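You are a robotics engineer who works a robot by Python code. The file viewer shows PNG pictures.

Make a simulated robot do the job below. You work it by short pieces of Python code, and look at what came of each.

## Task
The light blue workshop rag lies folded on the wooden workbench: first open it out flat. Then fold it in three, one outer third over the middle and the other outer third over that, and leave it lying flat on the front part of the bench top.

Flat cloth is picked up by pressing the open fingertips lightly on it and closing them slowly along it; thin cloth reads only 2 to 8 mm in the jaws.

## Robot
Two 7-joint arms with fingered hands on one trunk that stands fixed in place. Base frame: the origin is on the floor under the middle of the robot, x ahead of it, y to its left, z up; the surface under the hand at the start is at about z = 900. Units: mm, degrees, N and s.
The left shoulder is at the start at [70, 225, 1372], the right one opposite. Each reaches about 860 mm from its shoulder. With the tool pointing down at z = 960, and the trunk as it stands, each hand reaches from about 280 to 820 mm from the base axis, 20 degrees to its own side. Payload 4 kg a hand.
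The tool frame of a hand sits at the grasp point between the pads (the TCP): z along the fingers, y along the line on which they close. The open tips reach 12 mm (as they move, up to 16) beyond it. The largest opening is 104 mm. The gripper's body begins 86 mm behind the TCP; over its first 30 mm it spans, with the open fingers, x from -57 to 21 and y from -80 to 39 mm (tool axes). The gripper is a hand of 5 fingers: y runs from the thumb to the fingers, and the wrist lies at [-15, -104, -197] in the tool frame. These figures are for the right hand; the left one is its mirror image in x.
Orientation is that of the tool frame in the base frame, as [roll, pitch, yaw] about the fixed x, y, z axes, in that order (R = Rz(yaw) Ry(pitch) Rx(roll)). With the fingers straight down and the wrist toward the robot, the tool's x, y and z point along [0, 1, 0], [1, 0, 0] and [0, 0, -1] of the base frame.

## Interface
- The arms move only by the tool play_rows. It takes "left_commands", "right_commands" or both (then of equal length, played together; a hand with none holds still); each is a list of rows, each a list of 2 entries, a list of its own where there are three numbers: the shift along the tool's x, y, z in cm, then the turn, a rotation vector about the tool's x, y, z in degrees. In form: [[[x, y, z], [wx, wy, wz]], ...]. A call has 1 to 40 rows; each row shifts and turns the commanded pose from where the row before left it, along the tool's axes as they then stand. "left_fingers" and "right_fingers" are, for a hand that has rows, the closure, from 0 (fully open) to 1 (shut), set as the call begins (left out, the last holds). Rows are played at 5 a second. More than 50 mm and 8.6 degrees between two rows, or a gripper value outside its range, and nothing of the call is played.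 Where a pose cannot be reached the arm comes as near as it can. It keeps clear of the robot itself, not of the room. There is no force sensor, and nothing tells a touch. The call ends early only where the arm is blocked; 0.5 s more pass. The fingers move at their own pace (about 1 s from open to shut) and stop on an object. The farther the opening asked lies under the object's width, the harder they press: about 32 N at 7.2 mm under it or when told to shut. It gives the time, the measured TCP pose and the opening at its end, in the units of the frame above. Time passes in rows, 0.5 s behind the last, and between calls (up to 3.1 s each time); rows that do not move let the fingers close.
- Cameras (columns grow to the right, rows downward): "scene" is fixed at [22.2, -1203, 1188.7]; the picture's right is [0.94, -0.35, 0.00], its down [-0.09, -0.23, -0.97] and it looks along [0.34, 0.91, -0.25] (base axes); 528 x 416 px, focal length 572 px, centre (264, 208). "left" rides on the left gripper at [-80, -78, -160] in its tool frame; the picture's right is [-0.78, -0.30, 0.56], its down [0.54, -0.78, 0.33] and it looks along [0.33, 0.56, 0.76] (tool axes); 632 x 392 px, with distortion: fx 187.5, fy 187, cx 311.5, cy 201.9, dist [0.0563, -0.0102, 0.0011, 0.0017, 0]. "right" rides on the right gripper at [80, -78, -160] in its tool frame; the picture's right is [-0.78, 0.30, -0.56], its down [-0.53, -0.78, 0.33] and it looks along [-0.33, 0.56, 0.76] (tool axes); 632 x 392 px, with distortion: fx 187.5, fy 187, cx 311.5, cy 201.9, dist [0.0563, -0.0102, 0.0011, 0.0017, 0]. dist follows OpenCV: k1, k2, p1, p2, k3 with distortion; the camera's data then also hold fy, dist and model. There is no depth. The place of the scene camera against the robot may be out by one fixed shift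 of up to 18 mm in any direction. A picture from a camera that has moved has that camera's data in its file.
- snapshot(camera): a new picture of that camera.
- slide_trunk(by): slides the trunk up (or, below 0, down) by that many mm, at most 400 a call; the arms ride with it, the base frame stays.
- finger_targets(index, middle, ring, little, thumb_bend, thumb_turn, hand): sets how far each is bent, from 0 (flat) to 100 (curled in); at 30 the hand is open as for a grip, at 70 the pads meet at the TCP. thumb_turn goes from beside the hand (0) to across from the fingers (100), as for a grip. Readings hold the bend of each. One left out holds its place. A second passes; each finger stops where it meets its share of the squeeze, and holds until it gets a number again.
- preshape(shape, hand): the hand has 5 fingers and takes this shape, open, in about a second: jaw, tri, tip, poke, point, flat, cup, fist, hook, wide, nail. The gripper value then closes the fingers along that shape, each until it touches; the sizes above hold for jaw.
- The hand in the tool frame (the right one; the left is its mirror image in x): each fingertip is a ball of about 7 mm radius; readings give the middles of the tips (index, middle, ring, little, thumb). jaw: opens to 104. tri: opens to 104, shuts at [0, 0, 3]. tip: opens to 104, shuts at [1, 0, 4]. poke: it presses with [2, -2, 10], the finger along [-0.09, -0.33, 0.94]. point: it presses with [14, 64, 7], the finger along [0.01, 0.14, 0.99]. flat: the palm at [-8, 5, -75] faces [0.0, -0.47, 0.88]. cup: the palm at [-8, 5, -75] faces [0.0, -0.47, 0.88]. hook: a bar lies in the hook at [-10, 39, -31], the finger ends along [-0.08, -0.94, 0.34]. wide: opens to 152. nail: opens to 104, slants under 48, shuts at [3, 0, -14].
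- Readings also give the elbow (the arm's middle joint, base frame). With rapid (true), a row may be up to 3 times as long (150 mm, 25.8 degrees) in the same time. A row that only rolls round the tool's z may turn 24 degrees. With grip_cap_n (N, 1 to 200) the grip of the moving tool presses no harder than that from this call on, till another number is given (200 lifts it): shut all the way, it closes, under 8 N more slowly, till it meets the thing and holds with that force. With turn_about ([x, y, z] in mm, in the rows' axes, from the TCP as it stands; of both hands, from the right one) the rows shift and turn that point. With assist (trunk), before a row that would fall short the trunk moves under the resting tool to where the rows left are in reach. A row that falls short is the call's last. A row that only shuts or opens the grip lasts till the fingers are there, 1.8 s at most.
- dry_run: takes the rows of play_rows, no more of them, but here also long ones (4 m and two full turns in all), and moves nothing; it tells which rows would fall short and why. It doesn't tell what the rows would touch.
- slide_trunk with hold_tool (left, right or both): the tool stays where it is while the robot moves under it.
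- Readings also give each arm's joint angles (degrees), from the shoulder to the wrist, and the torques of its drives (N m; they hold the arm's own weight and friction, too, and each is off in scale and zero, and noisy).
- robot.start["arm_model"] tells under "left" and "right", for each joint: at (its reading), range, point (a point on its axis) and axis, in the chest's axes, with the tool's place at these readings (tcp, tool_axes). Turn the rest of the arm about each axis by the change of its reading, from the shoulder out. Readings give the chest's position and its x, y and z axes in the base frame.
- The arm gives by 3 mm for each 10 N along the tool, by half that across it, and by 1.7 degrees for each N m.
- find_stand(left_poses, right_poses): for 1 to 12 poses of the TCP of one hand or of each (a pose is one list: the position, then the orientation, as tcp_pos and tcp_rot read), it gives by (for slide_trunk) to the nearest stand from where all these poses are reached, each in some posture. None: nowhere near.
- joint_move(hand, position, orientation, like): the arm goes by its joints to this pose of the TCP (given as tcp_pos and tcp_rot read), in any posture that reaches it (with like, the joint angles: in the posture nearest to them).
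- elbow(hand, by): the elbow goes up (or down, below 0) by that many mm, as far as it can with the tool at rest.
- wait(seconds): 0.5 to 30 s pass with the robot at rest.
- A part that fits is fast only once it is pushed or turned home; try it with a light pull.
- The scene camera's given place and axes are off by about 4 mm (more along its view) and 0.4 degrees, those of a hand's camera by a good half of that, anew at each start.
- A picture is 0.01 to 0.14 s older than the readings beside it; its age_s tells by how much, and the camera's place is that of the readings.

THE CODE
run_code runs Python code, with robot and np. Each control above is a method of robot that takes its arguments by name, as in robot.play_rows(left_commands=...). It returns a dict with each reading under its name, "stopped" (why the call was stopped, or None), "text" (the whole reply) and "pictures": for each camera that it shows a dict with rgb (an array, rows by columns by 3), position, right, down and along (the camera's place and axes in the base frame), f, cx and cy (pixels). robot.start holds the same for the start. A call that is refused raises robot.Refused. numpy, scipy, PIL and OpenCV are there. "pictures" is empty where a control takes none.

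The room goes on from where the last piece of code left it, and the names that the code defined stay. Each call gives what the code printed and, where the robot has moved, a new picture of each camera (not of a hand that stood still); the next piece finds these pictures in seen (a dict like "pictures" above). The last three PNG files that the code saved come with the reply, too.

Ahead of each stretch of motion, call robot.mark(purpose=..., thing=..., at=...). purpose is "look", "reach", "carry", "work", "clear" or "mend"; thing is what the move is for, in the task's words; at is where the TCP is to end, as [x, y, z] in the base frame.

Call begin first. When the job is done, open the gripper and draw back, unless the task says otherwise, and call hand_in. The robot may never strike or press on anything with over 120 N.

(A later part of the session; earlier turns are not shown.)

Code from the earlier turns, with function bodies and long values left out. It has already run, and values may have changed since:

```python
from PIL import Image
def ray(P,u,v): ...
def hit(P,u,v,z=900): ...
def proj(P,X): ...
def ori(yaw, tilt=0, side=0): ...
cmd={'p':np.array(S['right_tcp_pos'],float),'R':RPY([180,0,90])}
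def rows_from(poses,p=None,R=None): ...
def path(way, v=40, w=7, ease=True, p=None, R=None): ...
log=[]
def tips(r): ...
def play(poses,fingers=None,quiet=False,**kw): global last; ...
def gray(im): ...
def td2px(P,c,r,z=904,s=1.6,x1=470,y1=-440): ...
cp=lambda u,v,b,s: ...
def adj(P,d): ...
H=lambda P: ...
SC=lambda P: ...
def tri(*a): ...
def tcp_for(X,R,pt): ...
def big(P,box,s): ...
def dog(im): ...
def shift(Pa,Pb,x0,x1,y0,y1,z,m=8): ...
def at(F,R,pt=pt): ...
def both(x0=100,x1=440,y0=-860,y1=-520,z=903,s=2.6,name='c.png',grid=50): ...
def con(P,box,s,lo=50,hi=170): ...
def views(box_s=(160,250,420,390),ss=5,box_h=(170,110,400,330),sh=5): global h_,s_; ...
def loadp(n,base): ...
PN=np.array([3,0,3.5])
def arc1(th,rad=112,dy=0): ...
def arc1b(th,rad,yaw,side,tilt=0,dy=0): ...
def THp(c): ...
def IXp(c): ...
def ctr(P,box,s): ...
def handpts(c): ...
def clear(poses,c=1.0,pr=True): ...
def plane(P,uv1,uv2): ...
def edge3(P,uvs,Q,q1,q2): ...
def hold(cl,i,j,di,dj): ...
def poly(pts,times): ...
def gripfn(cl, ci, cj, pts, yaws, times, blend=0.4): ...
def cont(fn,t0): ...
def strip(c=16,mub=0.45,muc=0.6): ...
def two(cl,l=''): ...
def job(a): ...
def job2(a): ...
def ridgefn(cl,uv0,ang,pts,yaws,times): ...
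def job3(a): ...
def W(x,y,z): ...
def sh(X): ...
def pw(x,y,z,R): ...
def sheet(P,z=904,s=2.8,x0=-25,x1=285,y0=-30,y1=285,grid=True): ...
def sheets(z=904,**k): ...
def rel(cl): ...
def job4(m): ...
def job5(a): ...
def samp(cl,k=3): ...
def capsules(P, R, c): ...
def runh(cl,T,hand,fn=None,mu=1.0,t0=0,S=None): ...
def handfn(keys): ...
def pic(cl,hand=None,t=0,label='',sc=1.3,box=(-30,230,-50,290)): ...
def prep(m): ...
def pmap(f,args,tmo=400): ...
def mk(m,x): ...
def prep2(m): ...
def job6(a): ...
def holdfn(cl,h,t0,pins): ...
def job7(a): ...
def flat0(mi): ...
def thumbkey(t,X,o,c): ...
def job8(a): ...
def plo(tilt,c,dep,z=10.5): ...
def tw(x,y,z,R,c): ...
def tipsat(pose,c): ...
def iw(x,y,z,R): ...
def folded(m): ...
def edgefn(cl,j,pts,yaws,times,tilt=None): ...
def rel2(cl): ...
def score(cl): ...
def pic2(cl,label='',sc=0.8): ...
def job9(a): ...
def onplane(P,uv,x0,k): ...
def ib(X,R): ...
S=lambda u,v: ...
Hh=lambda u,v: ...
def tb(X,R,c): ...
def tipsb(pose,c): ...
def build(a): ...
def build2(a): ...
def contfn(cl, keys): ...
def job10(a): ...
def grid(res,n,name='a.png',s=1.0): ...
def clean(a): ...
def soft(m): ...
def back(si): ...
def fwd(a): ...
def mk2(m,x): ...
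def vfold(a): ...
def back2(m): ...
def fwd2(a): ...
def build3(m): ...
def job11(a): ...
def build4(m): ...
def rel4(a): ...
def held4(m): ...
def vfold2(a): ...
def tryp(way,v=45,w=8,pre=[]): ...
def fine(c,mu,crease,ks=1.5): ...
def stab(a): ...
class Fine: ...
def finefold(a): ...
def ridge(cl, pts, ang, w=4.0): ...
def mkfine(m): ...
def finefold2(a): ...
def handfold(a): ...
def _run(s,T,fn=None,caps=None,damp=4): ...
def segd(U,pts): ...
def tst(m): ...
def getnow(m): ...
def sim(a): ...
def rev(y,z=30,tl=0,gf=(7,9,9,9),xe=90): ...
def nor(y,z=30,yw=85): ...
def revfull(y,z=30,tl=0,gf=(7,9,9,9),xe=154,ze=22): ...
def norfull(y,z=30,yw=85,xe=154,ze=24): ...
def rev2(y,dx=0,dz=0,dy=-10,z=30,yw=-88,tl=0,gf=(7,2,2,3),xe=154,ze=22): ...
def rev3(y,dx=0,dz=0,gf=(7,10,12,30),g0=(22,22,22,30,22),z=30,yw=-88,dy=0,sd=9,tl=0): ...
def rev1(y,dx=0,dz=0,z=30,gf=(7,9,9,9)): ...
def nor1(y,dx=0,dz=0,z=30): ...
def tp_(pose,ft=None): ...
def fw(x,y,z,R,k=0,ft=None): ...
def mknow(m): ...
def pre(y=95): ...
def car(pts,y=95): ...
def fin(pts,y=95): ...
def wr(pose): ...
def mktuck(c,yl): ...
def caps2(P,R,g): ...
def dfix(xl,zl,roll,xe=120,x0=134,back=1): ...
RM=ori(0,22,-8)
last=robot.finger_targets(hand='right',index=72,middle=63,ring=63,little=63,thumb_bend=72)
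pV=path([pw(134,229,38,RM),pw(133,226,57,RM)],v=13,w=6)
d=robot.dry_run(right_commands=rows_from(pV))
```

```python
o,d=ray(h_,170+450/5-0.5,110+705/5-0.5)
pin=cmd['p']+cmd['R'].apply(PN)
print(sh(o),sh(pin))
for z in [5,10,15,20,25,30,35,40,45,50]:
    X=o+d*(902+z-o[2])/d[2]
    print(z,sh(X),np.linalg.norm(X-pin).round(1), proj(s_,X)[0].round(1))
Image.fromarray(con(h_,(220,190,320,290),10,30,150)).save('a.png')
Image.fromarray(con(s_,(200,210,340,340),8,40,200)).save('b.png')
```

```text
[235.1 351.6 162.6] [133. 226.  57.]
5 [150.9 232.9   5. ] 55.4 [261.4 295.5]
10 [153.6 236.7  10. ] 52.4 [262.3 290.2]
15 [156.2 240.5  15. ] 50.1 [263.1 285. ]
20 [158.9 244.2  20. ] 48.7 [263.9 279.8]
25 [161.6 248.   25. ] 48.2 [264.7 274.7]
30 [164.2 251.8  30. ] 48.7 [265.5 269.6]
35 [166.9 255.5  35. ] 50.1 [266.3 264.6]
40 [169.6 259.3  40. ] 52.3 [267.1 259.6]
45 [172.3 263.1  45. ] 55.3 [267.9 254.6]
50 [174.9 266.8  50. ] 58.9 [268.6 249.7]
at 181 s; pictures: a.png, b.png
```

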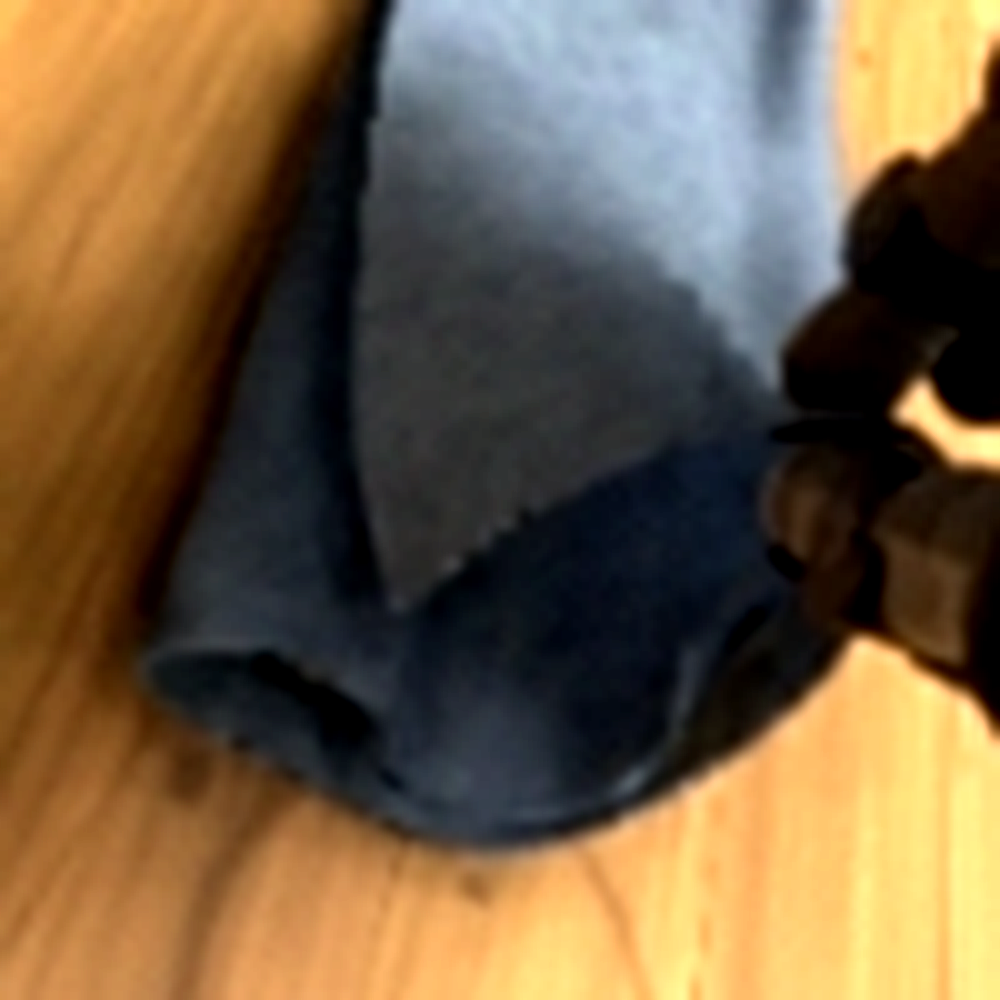

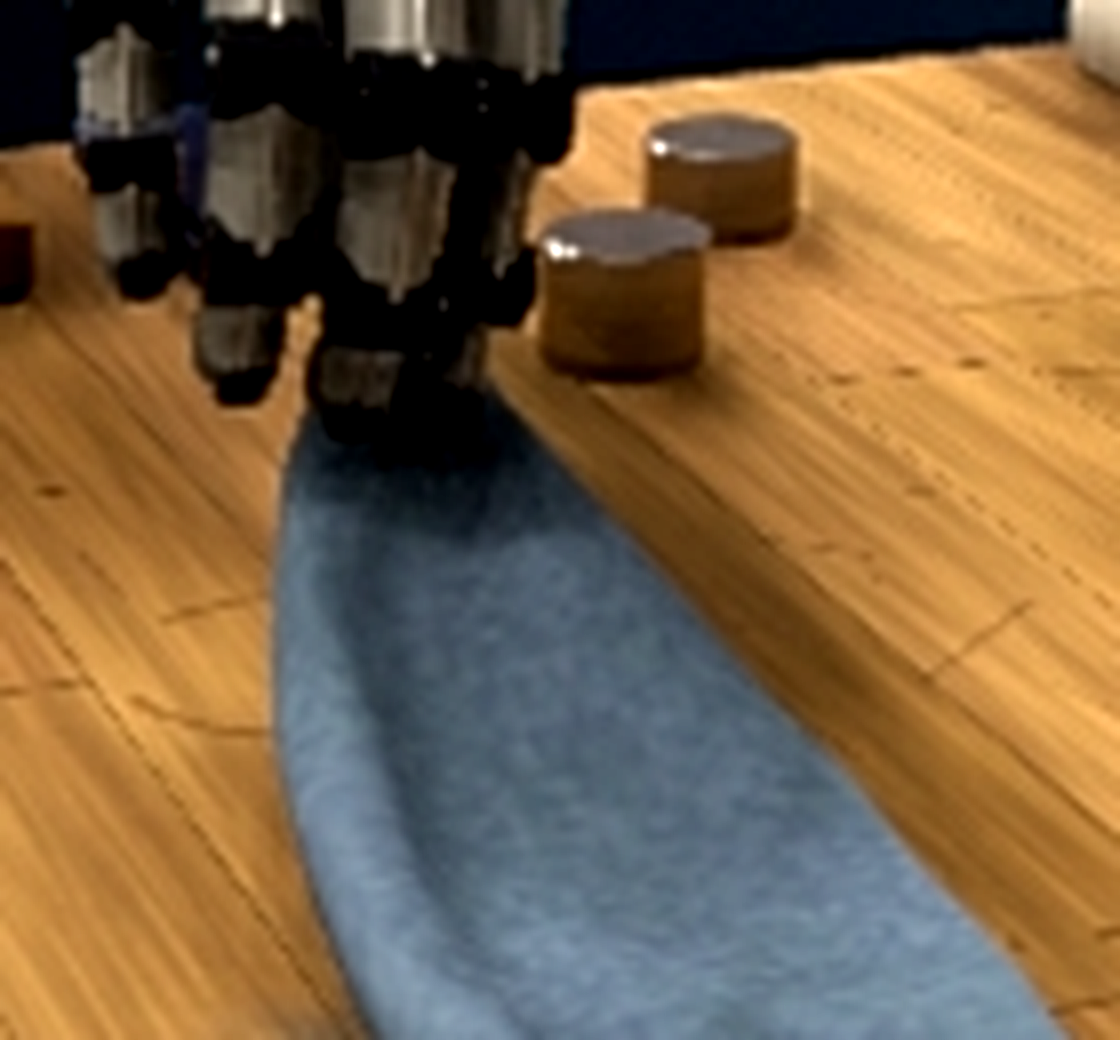

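```python
R1=ori(0,22,6); R2=ori(0,22,4)
poses=path([pw(141,228,54,R1),pw(141,229,44,R2)],v=5,w=4)
print(len(poses),[wr(p).round() for p in poses[-1:]]); clear(poses,0.9)
print('every row is in reach' in robot.dry_run(right_commands=rows_from(poses))['text'])
robot.mark(purpose='mend',thing='light blue workshop rag, far corner',at=pw(124,232,19,ori(0,22,-3))[0].round().tolist())
r=play(poses)
views((180,230,420,390),5,(190,110,400,330),5)
print(np.round([sh(t) for t in tips(r)],1))
```

```text
7 [np.float64(372.0)]
{}
True
t 182.6 stopped None tcp [225.3, -602.1, 948.6] [158.1, -3.9, 1.9] w 0.0 cmd [ 225.9 -603.   949. ]
  joints [-38.9, 23.0, 26.5, 116.6, -25.3, -75.2, 89.5] elbow [-104.1, -364.4, 1130.2] chest [-0.3, -0.7, 1372.6]
  torq [-2.43, 7.42, 4.43, 5.72, -0.97, 0.03, -0.17] bend [71.0, 62.0, 63.0, 63.0, 71.0, 100.0]
  tips(base) [[232.1, -608.5, 948.2], [214.6, -618.4, 949.9], [198.1, -618.3, 952.2], [182.1, -617.2, 964.0], [224.9, -596.0, 943.0]]
[[143.8 224.7  46.2]
 [126.  215.4  47.9]
 [109.5 216.2  50.2]
 [ 93.6 217.9  62. ]
 [137.1 237.5  41. ]]
at 183 s; pictures: scene, right, a.png, b.png
```

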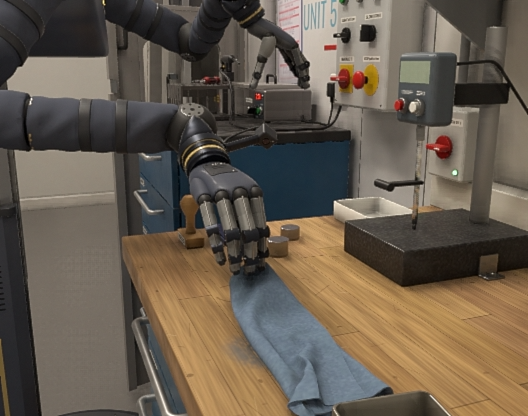

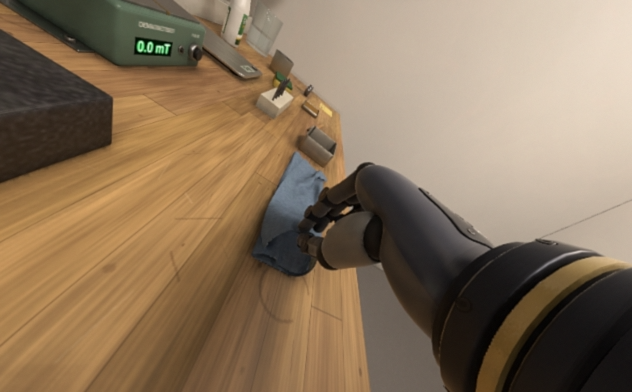

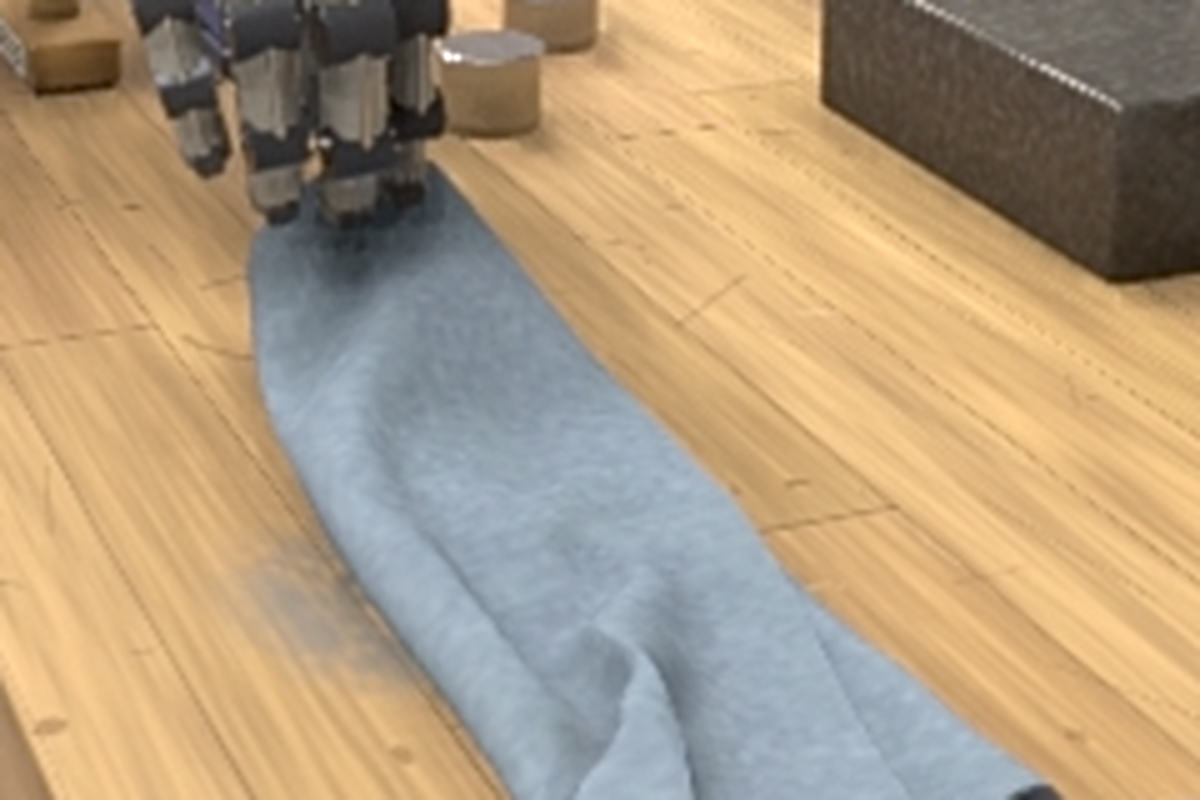

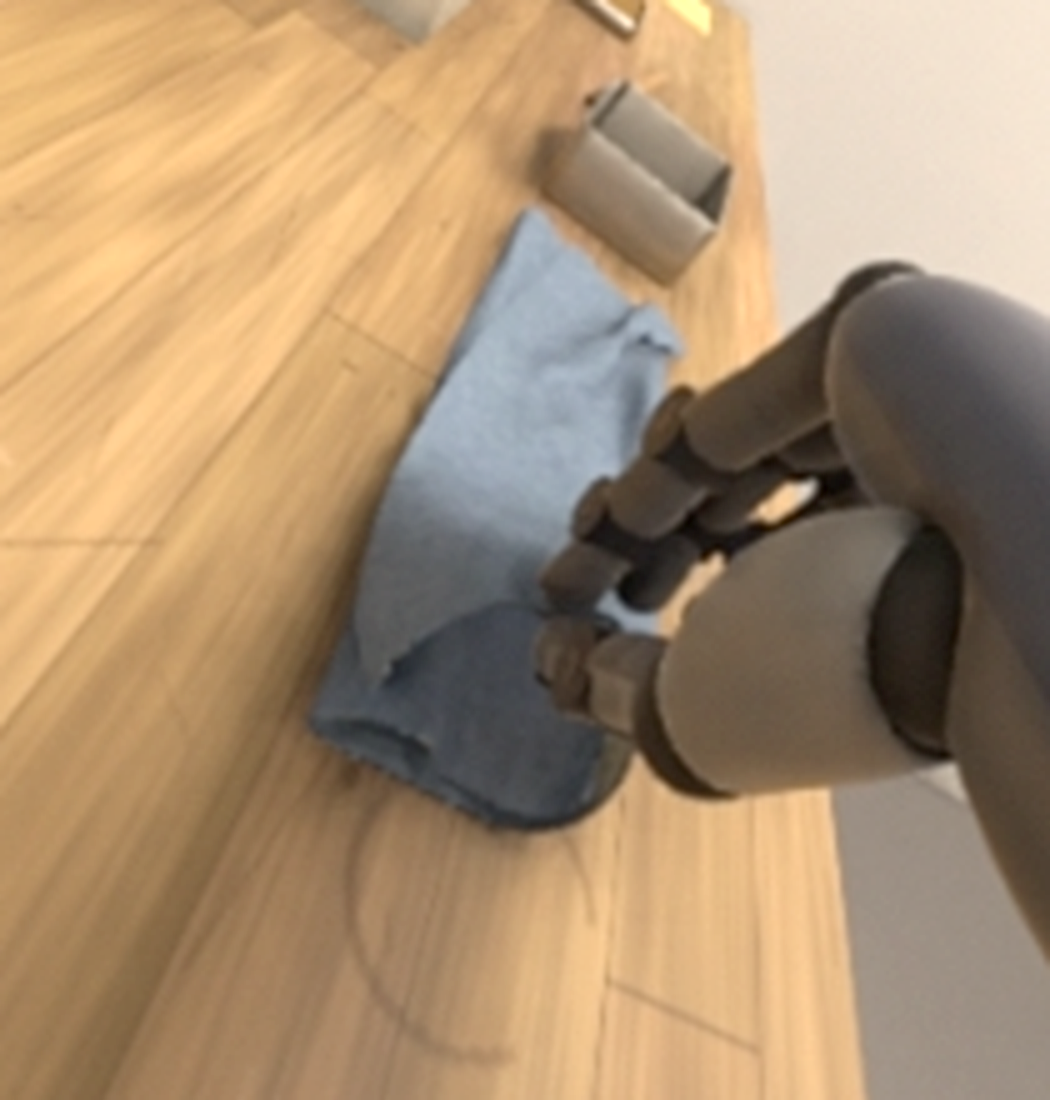

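```python
o,d=ray(h_,190+385/5-0.5,110+680/5-0.5)
pin=cmd['p']+cmd['R'].apply(PN)
for z in [5,10,15,20,25]:
    X=o+d*(902+z-o[2])/d[2]
    print(z,sh(X),np.linalg.norm(X-pin).round(1))
for z in [0,5,10]: print('fold corner',sh(hit(h_,190+310/5-.5,110+722/5-.5,902+z)))
Image.fromarray(con(h_,(235,190,335,290),10,25,130)).save('a.png')
sheets(912)
```

```text
5 [166.8 234.7   5. ] 47.1
10 [168.2 238.6  10. ] 44.6
15 [169.6 242.6  15. ] 42.9
20 [171.  246.6  20. ] 42.2
25 [172.4 250.5  25. ] 42.5
fold corner [177.3 247.6   0. ]
fold corner [178.3 251.1   5. ]
fold corner [179.3 254.5  10. ]
at 183 s; pictures: a.png, c.png
```

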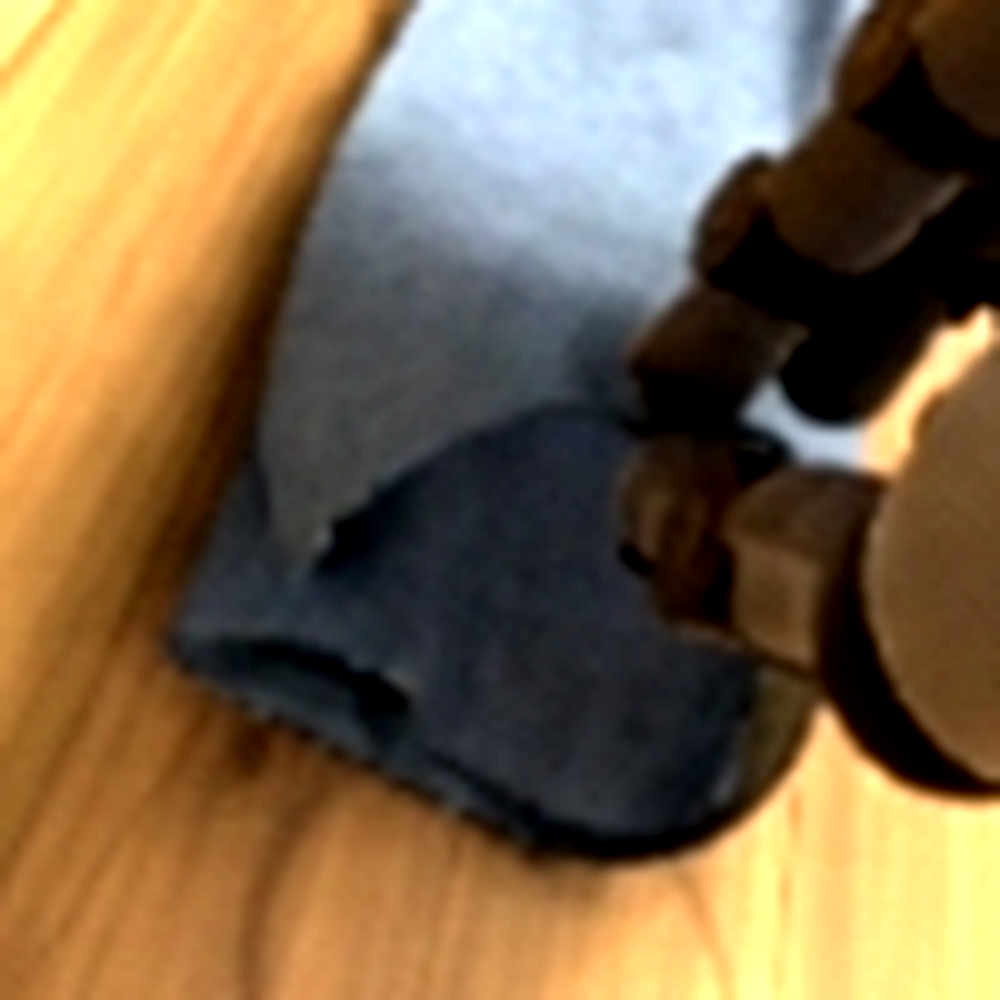

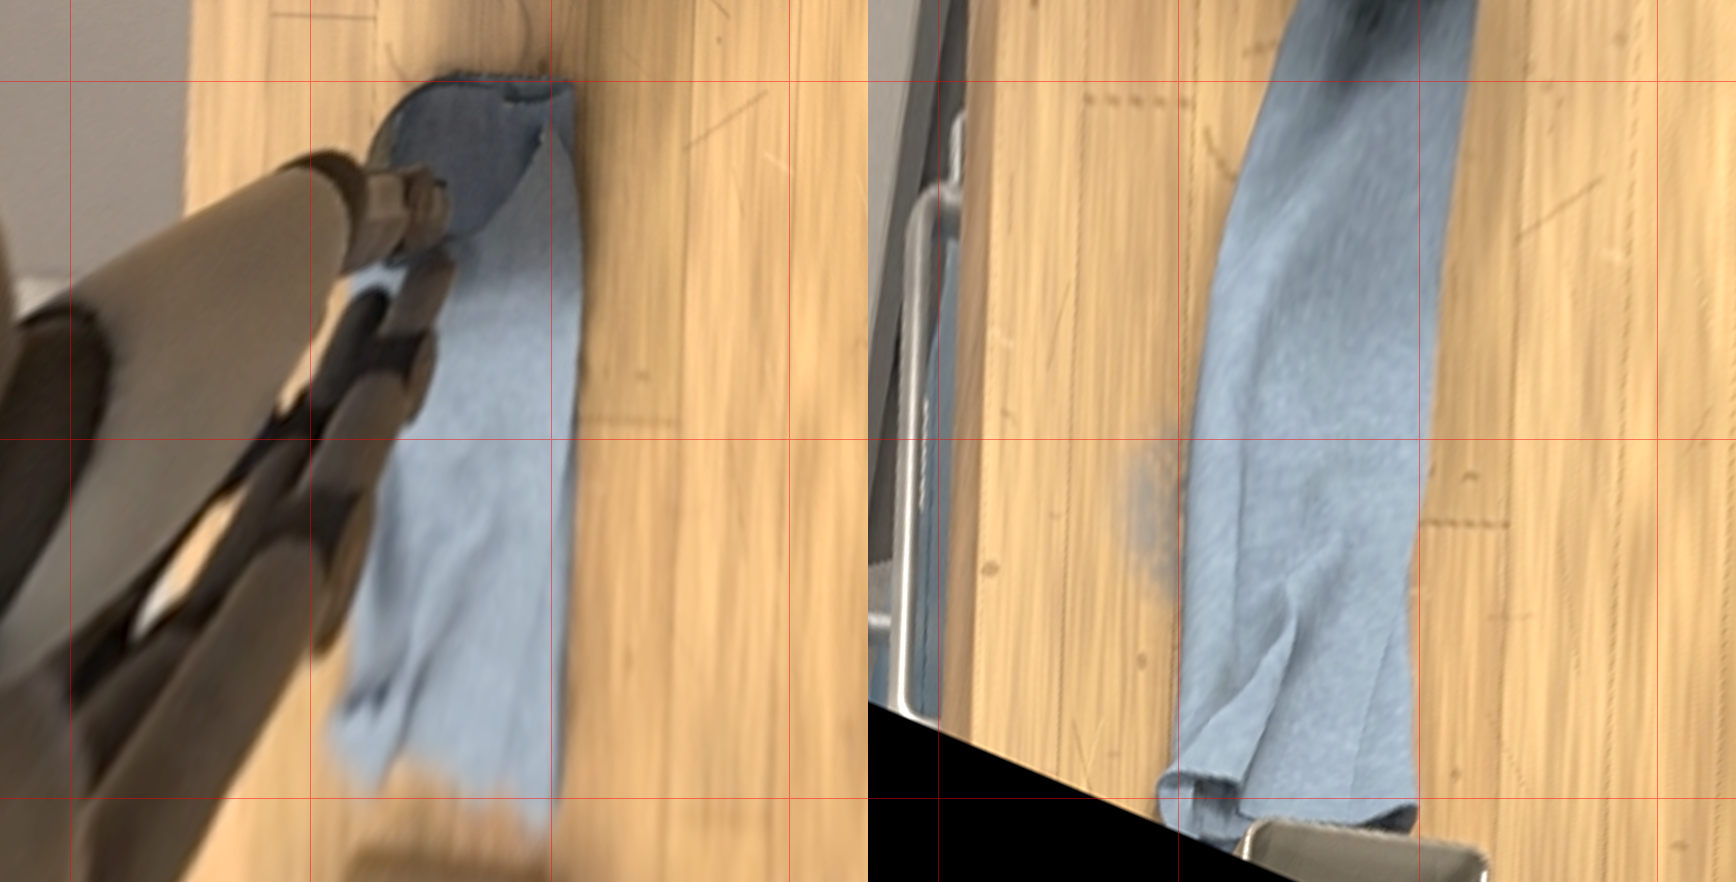

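```python
poses=path([pw(134,231,37,ori(0,22,2)),pw(129,233,28,ori(0,22,0)),pw(127,234,20,ori(0,22,-3))],v=6,w=4)
print(len(poses)); clear(poses,0.9)
print('every row is in reach' in robot.dry_run(right_commands=rows_from(poses))['text'])
r=play(poses)
views((180,230,420,416),5,(190,110,400,330),5)
print(np.round([sh(t) for t in tips(r)],1))
Image.fromarray(con(h_,(235,190,335,290),10,25,130)).save('c.png')
```

```text
7
{'stamp': (57, (-15, -104, -197))}
True
t 184.4 stopped None tcp [213.5, -598.1, 926.4] [157.9, 3.1, -1.0] w 0.0 cmd [ 212.1 -598.4  925.4]
  joints [-35.7, 22.5, 23.1, 112.7, -28.4, -80.5, 86.9] elbow [-90.9, -359.1, 1115.6] chest [-0.2, -0.8, 1372.6]
  torq [-1.73, 7.8, 4.08, 5.3, -1.02, 0.03, -0.18] bend [71.0, 62.0, 63.0, 63.0, 71.0, 100.0]
  tips(base) [[219.8, -604.8, 925.3], [202.3, -613.9, 929.2], [186.2, -612.9, 933.4], [171.8, -611.0, 947.0], [212.7, -591.9, 920.8]]
[[131.7 228.8  23.3]
 [113.8 220.4  27.2]
 [ 97.8 222.   31.4]
 [ 83.5 224.5  45. ]
 [125.1 241.9  18.8]]
at 184 s; pictures: scene, right, a.png, b.png, c.png
```

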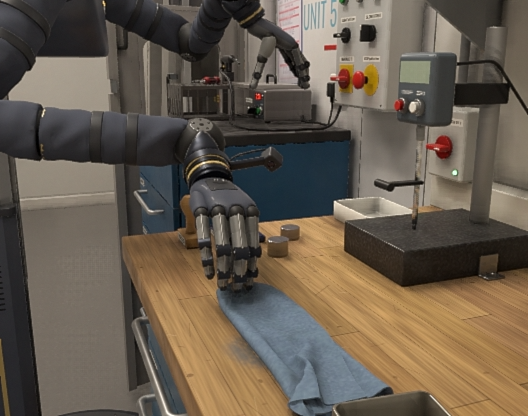

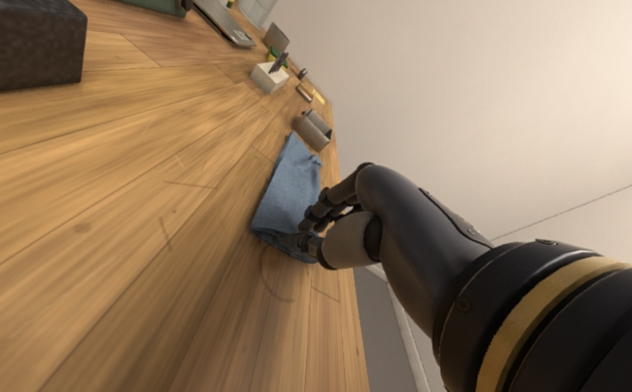

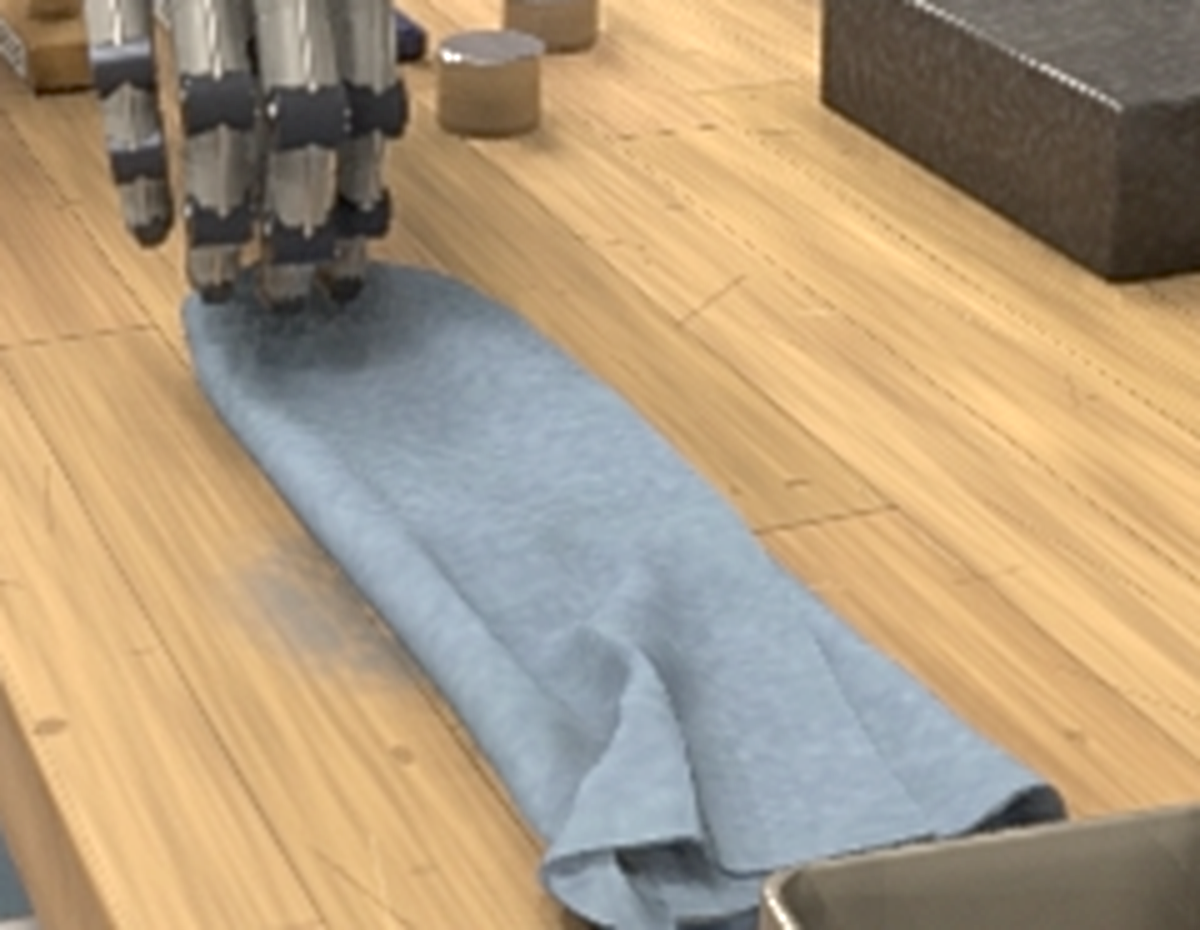

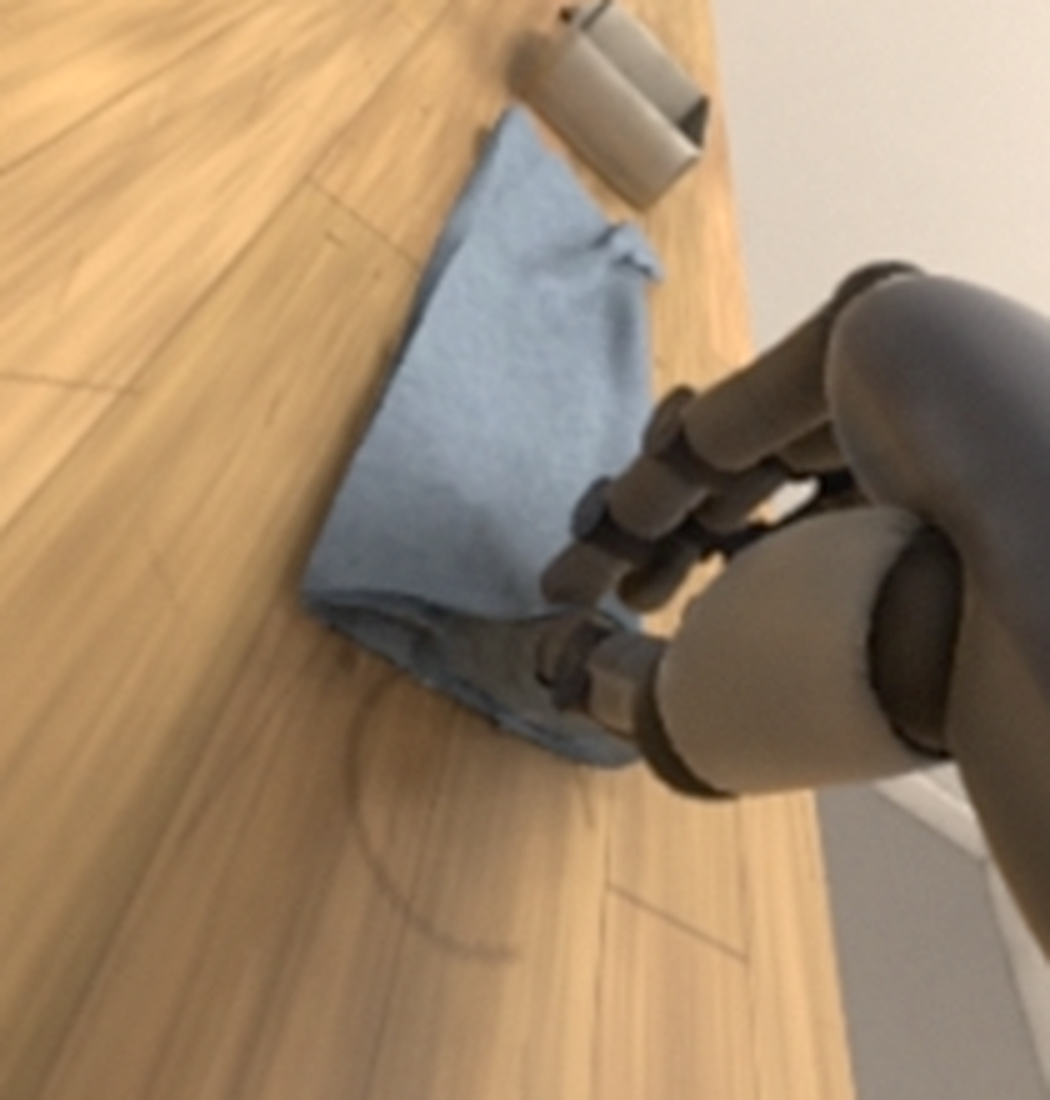

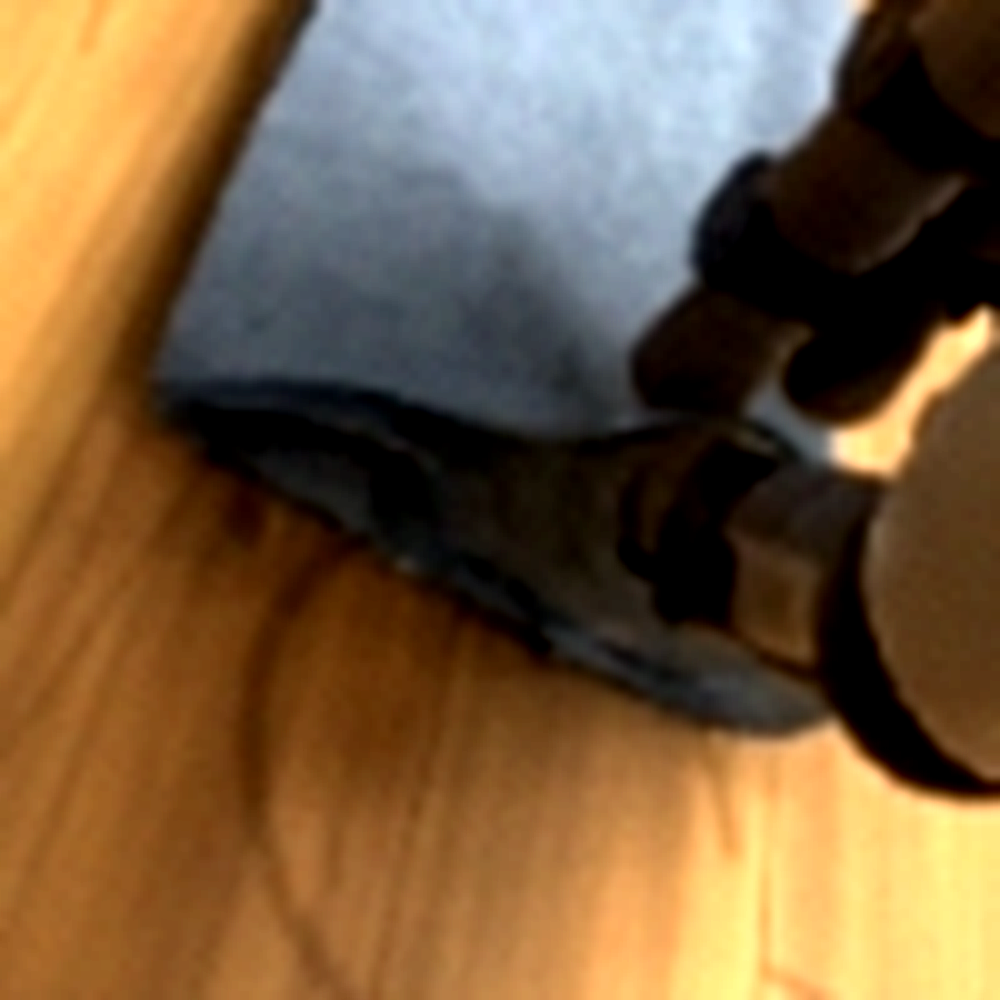

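```python
s_old=s_
Rk=ori(0,22,-3)
full=path([pw(128,279,19,Rk)],v=6,w=4); clear(full,0.9)
poses=path([pw(128,251,19,Rk)],v=5,w=4)
print(len(poses))
print('every row is in reach' in robot.dry_run(right_commands=rows_from(full))['text'])
robot.mark(purpose='mend',thing='light blue workshop rag, drawn clear of the tray',at=full[-1][0].round().tolist())
r=play(poses)
views((180,230,420,416),5,(190,110,400,330),5)
sheets(908)
```

```text
{'stamp': (37, (-15, -104, -197))}
5
True
t 185.8 stopped None tcp [212.1, -581.5, 923.8] [158.0, 3.2, -0.9] w 0.0 cmd [ 212.5 -581.4  924.4]
  joints [-36.0, 21.4, 21.1, 114.2, -30.2, -82.0, 87.9] elbow [-93.5, -352.6, 1115.9] chest [-0.2, -0.3, 1372.2]
  torq [-2.06, 7.2, 3.81, 5.9, -1.06, -0.13, -0.16] bend [71.0, 62.0, 63.0, 63.0, 71.0, 100.0]
  tips(base) [[218.4, -588.2, 922.6], [200.9, -597.3, 926.6], [184.8, -596.3, 930.8], [170.5, -594.5, 944.5], [211.3, -575.3, 918.2]]
at 186 s; pictures: scene, right, a.png, b.png, c.png
```

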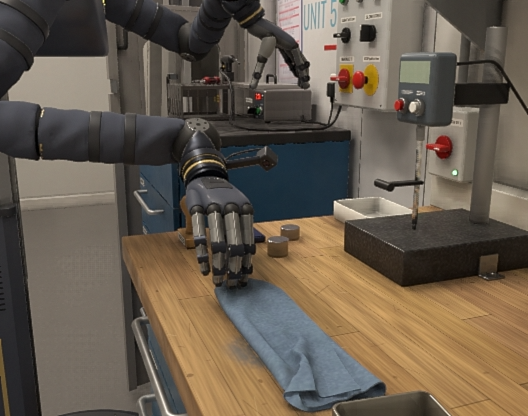

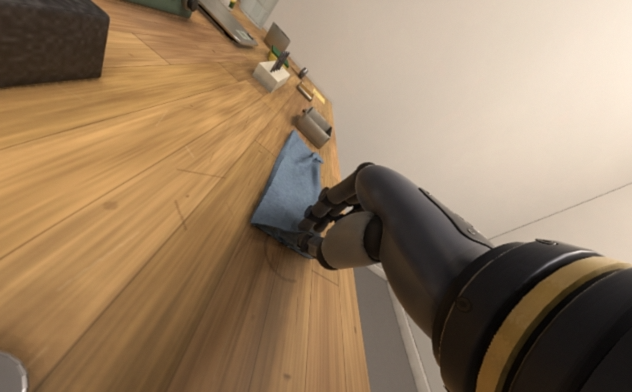

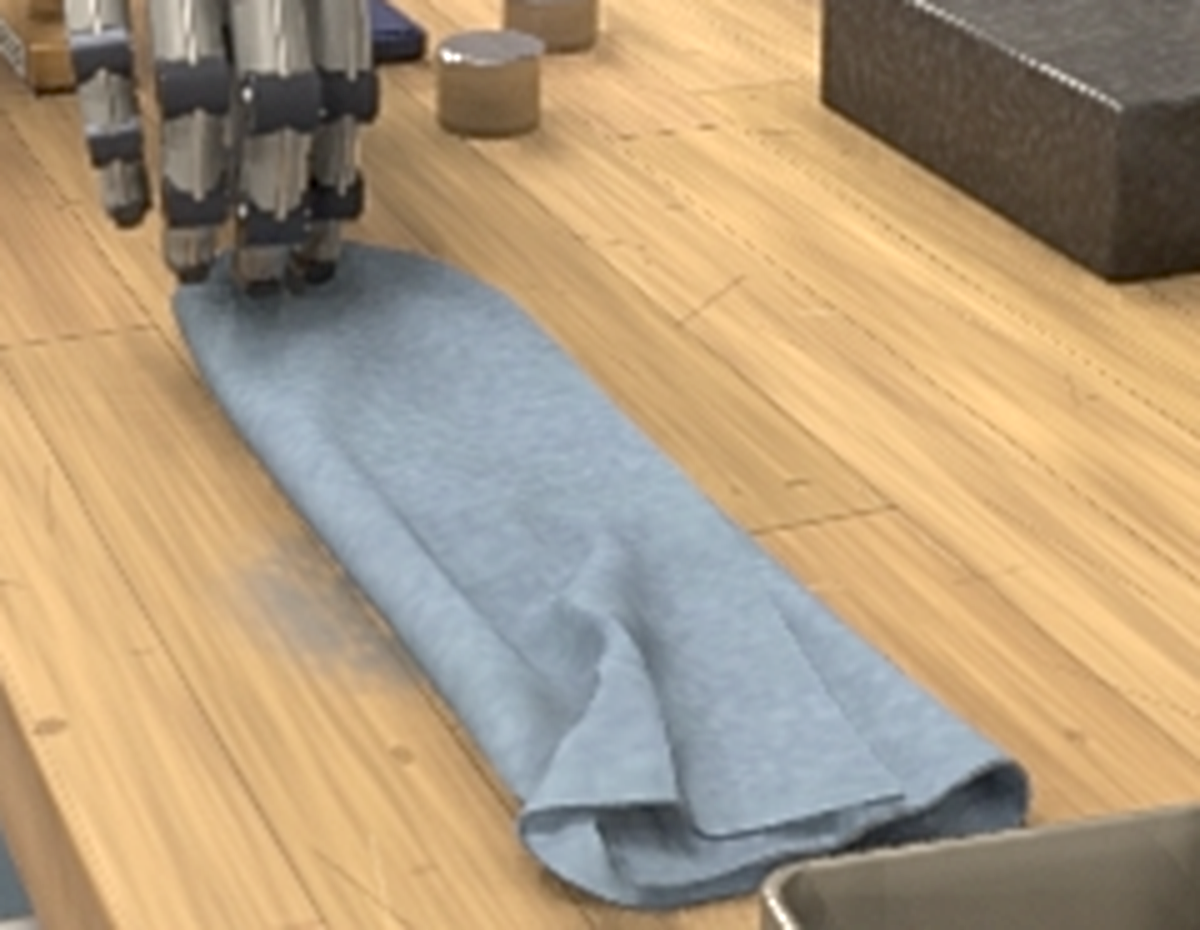

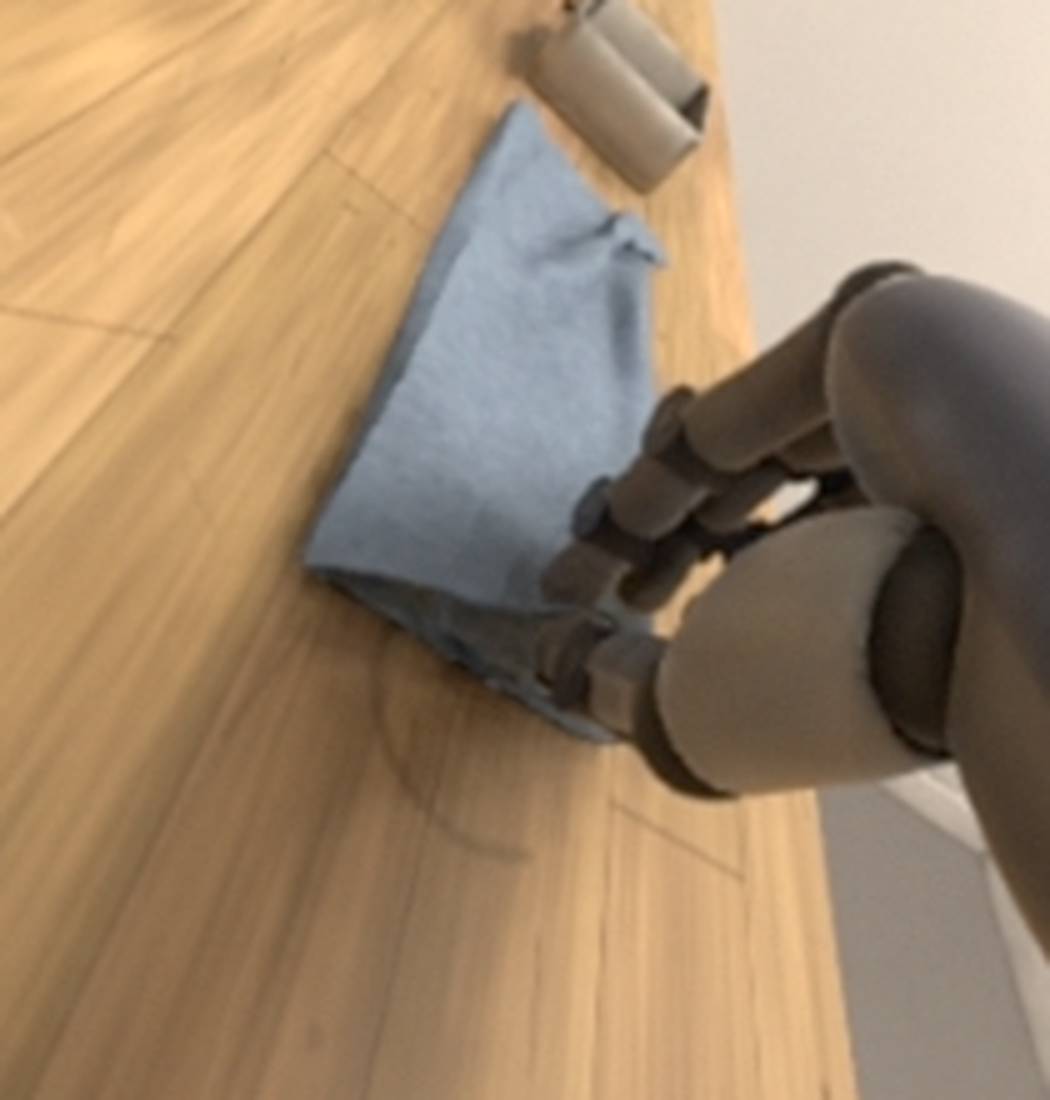

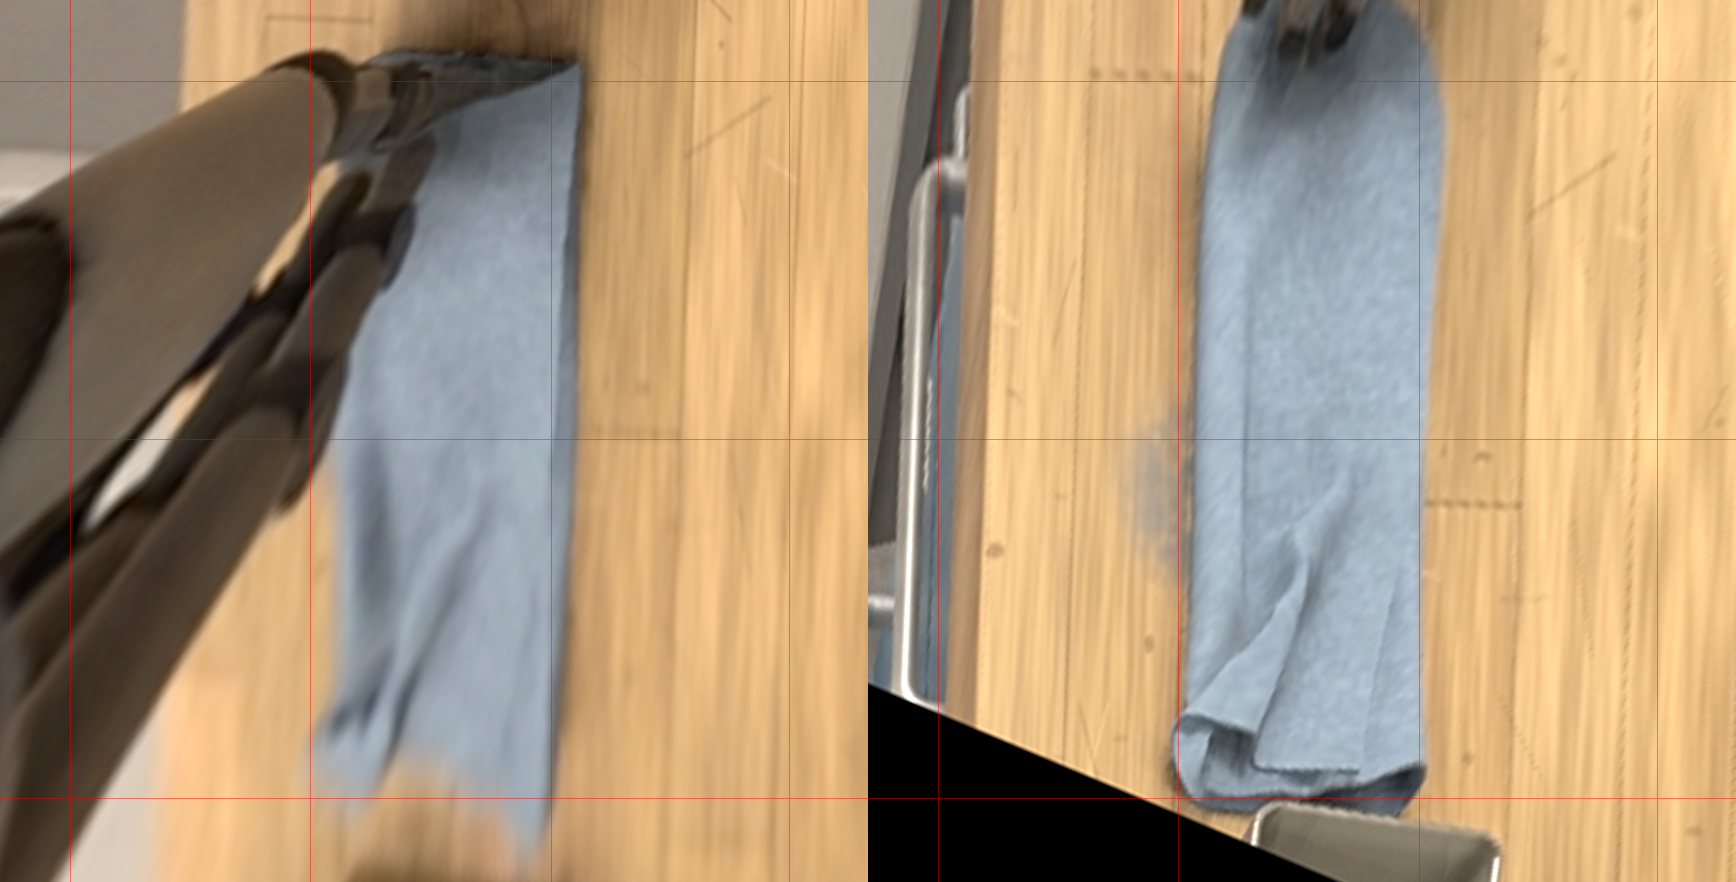

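```python
b=(270,360,410,416)
Image.fromarray(np.vstack([con(s_old,b,10,30,190),con(s_,b,10,30,190)])).save('a.png')
```

```text
at 186 s; pictures: a.png
```

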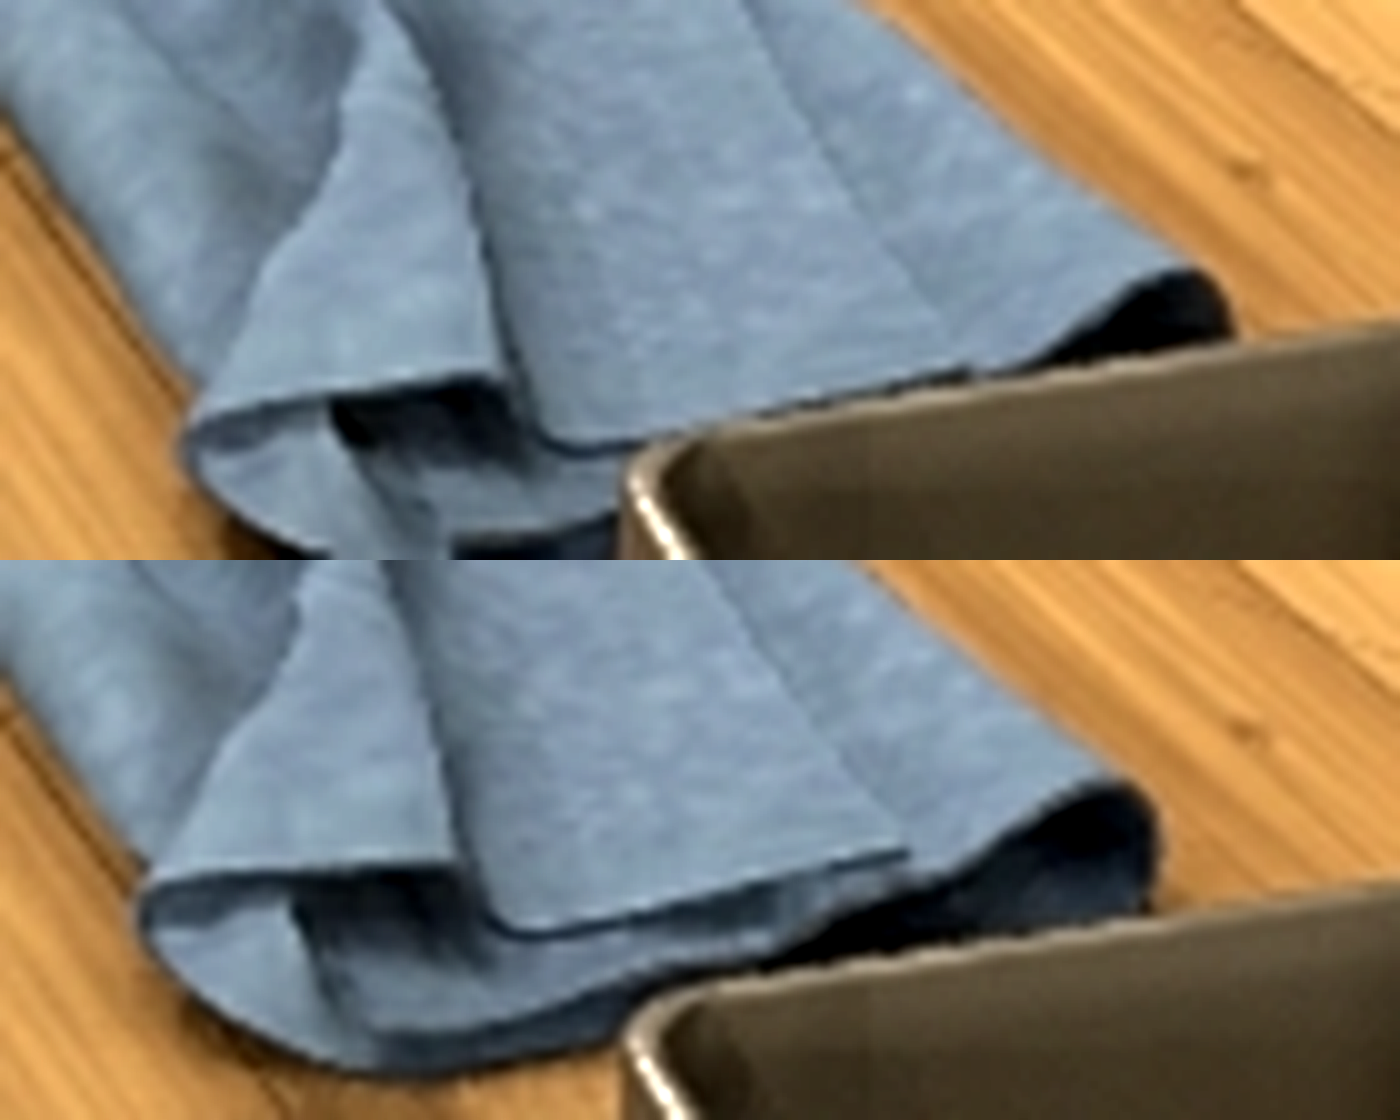

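```python
s_old=s_
poses=path([pw(129,279,19,Rk)],v=6,w=4)
r=play(poses)
views((180,230,420,416),5,(190,110,400,330),5)
b=(260,350,400,416)
Image.fromarray(np.vstack([con(s_old,b,10,30,190),con(s_,b,10,30,190)])).save('c.png')
```

```text
t 187.6 stopped None tcp [212.4, -552.9, 923.9] [158.0, 3.2, -1.0] w 0.0 cmd [ 212.4 -553.4  924.4]
  joints [-35.9, 18.7, 18.3, 117.1, -33.7, -84.5, 88.0] elbow [-100.3, -337.1, 1110.0] chest [-0.3, -0.3, 1372.2]
  torq [-2.14, 6.43, 3.48, 5.94, -1.04, 0.01, -0.16] bend [71.0, 62.0, 63.0, 63.0, 71.0, 100.0]
  tips(base) [[218.7, -559.6, 922.7], [201.2, -568.7, 926.7], [185.1, -567.7, 930.9], [170.8, -565.8, 944.6], [211.6, -546.7, 918.3]]
at 188 s; pictures: scene, right, a.png, b.png, c.png
```

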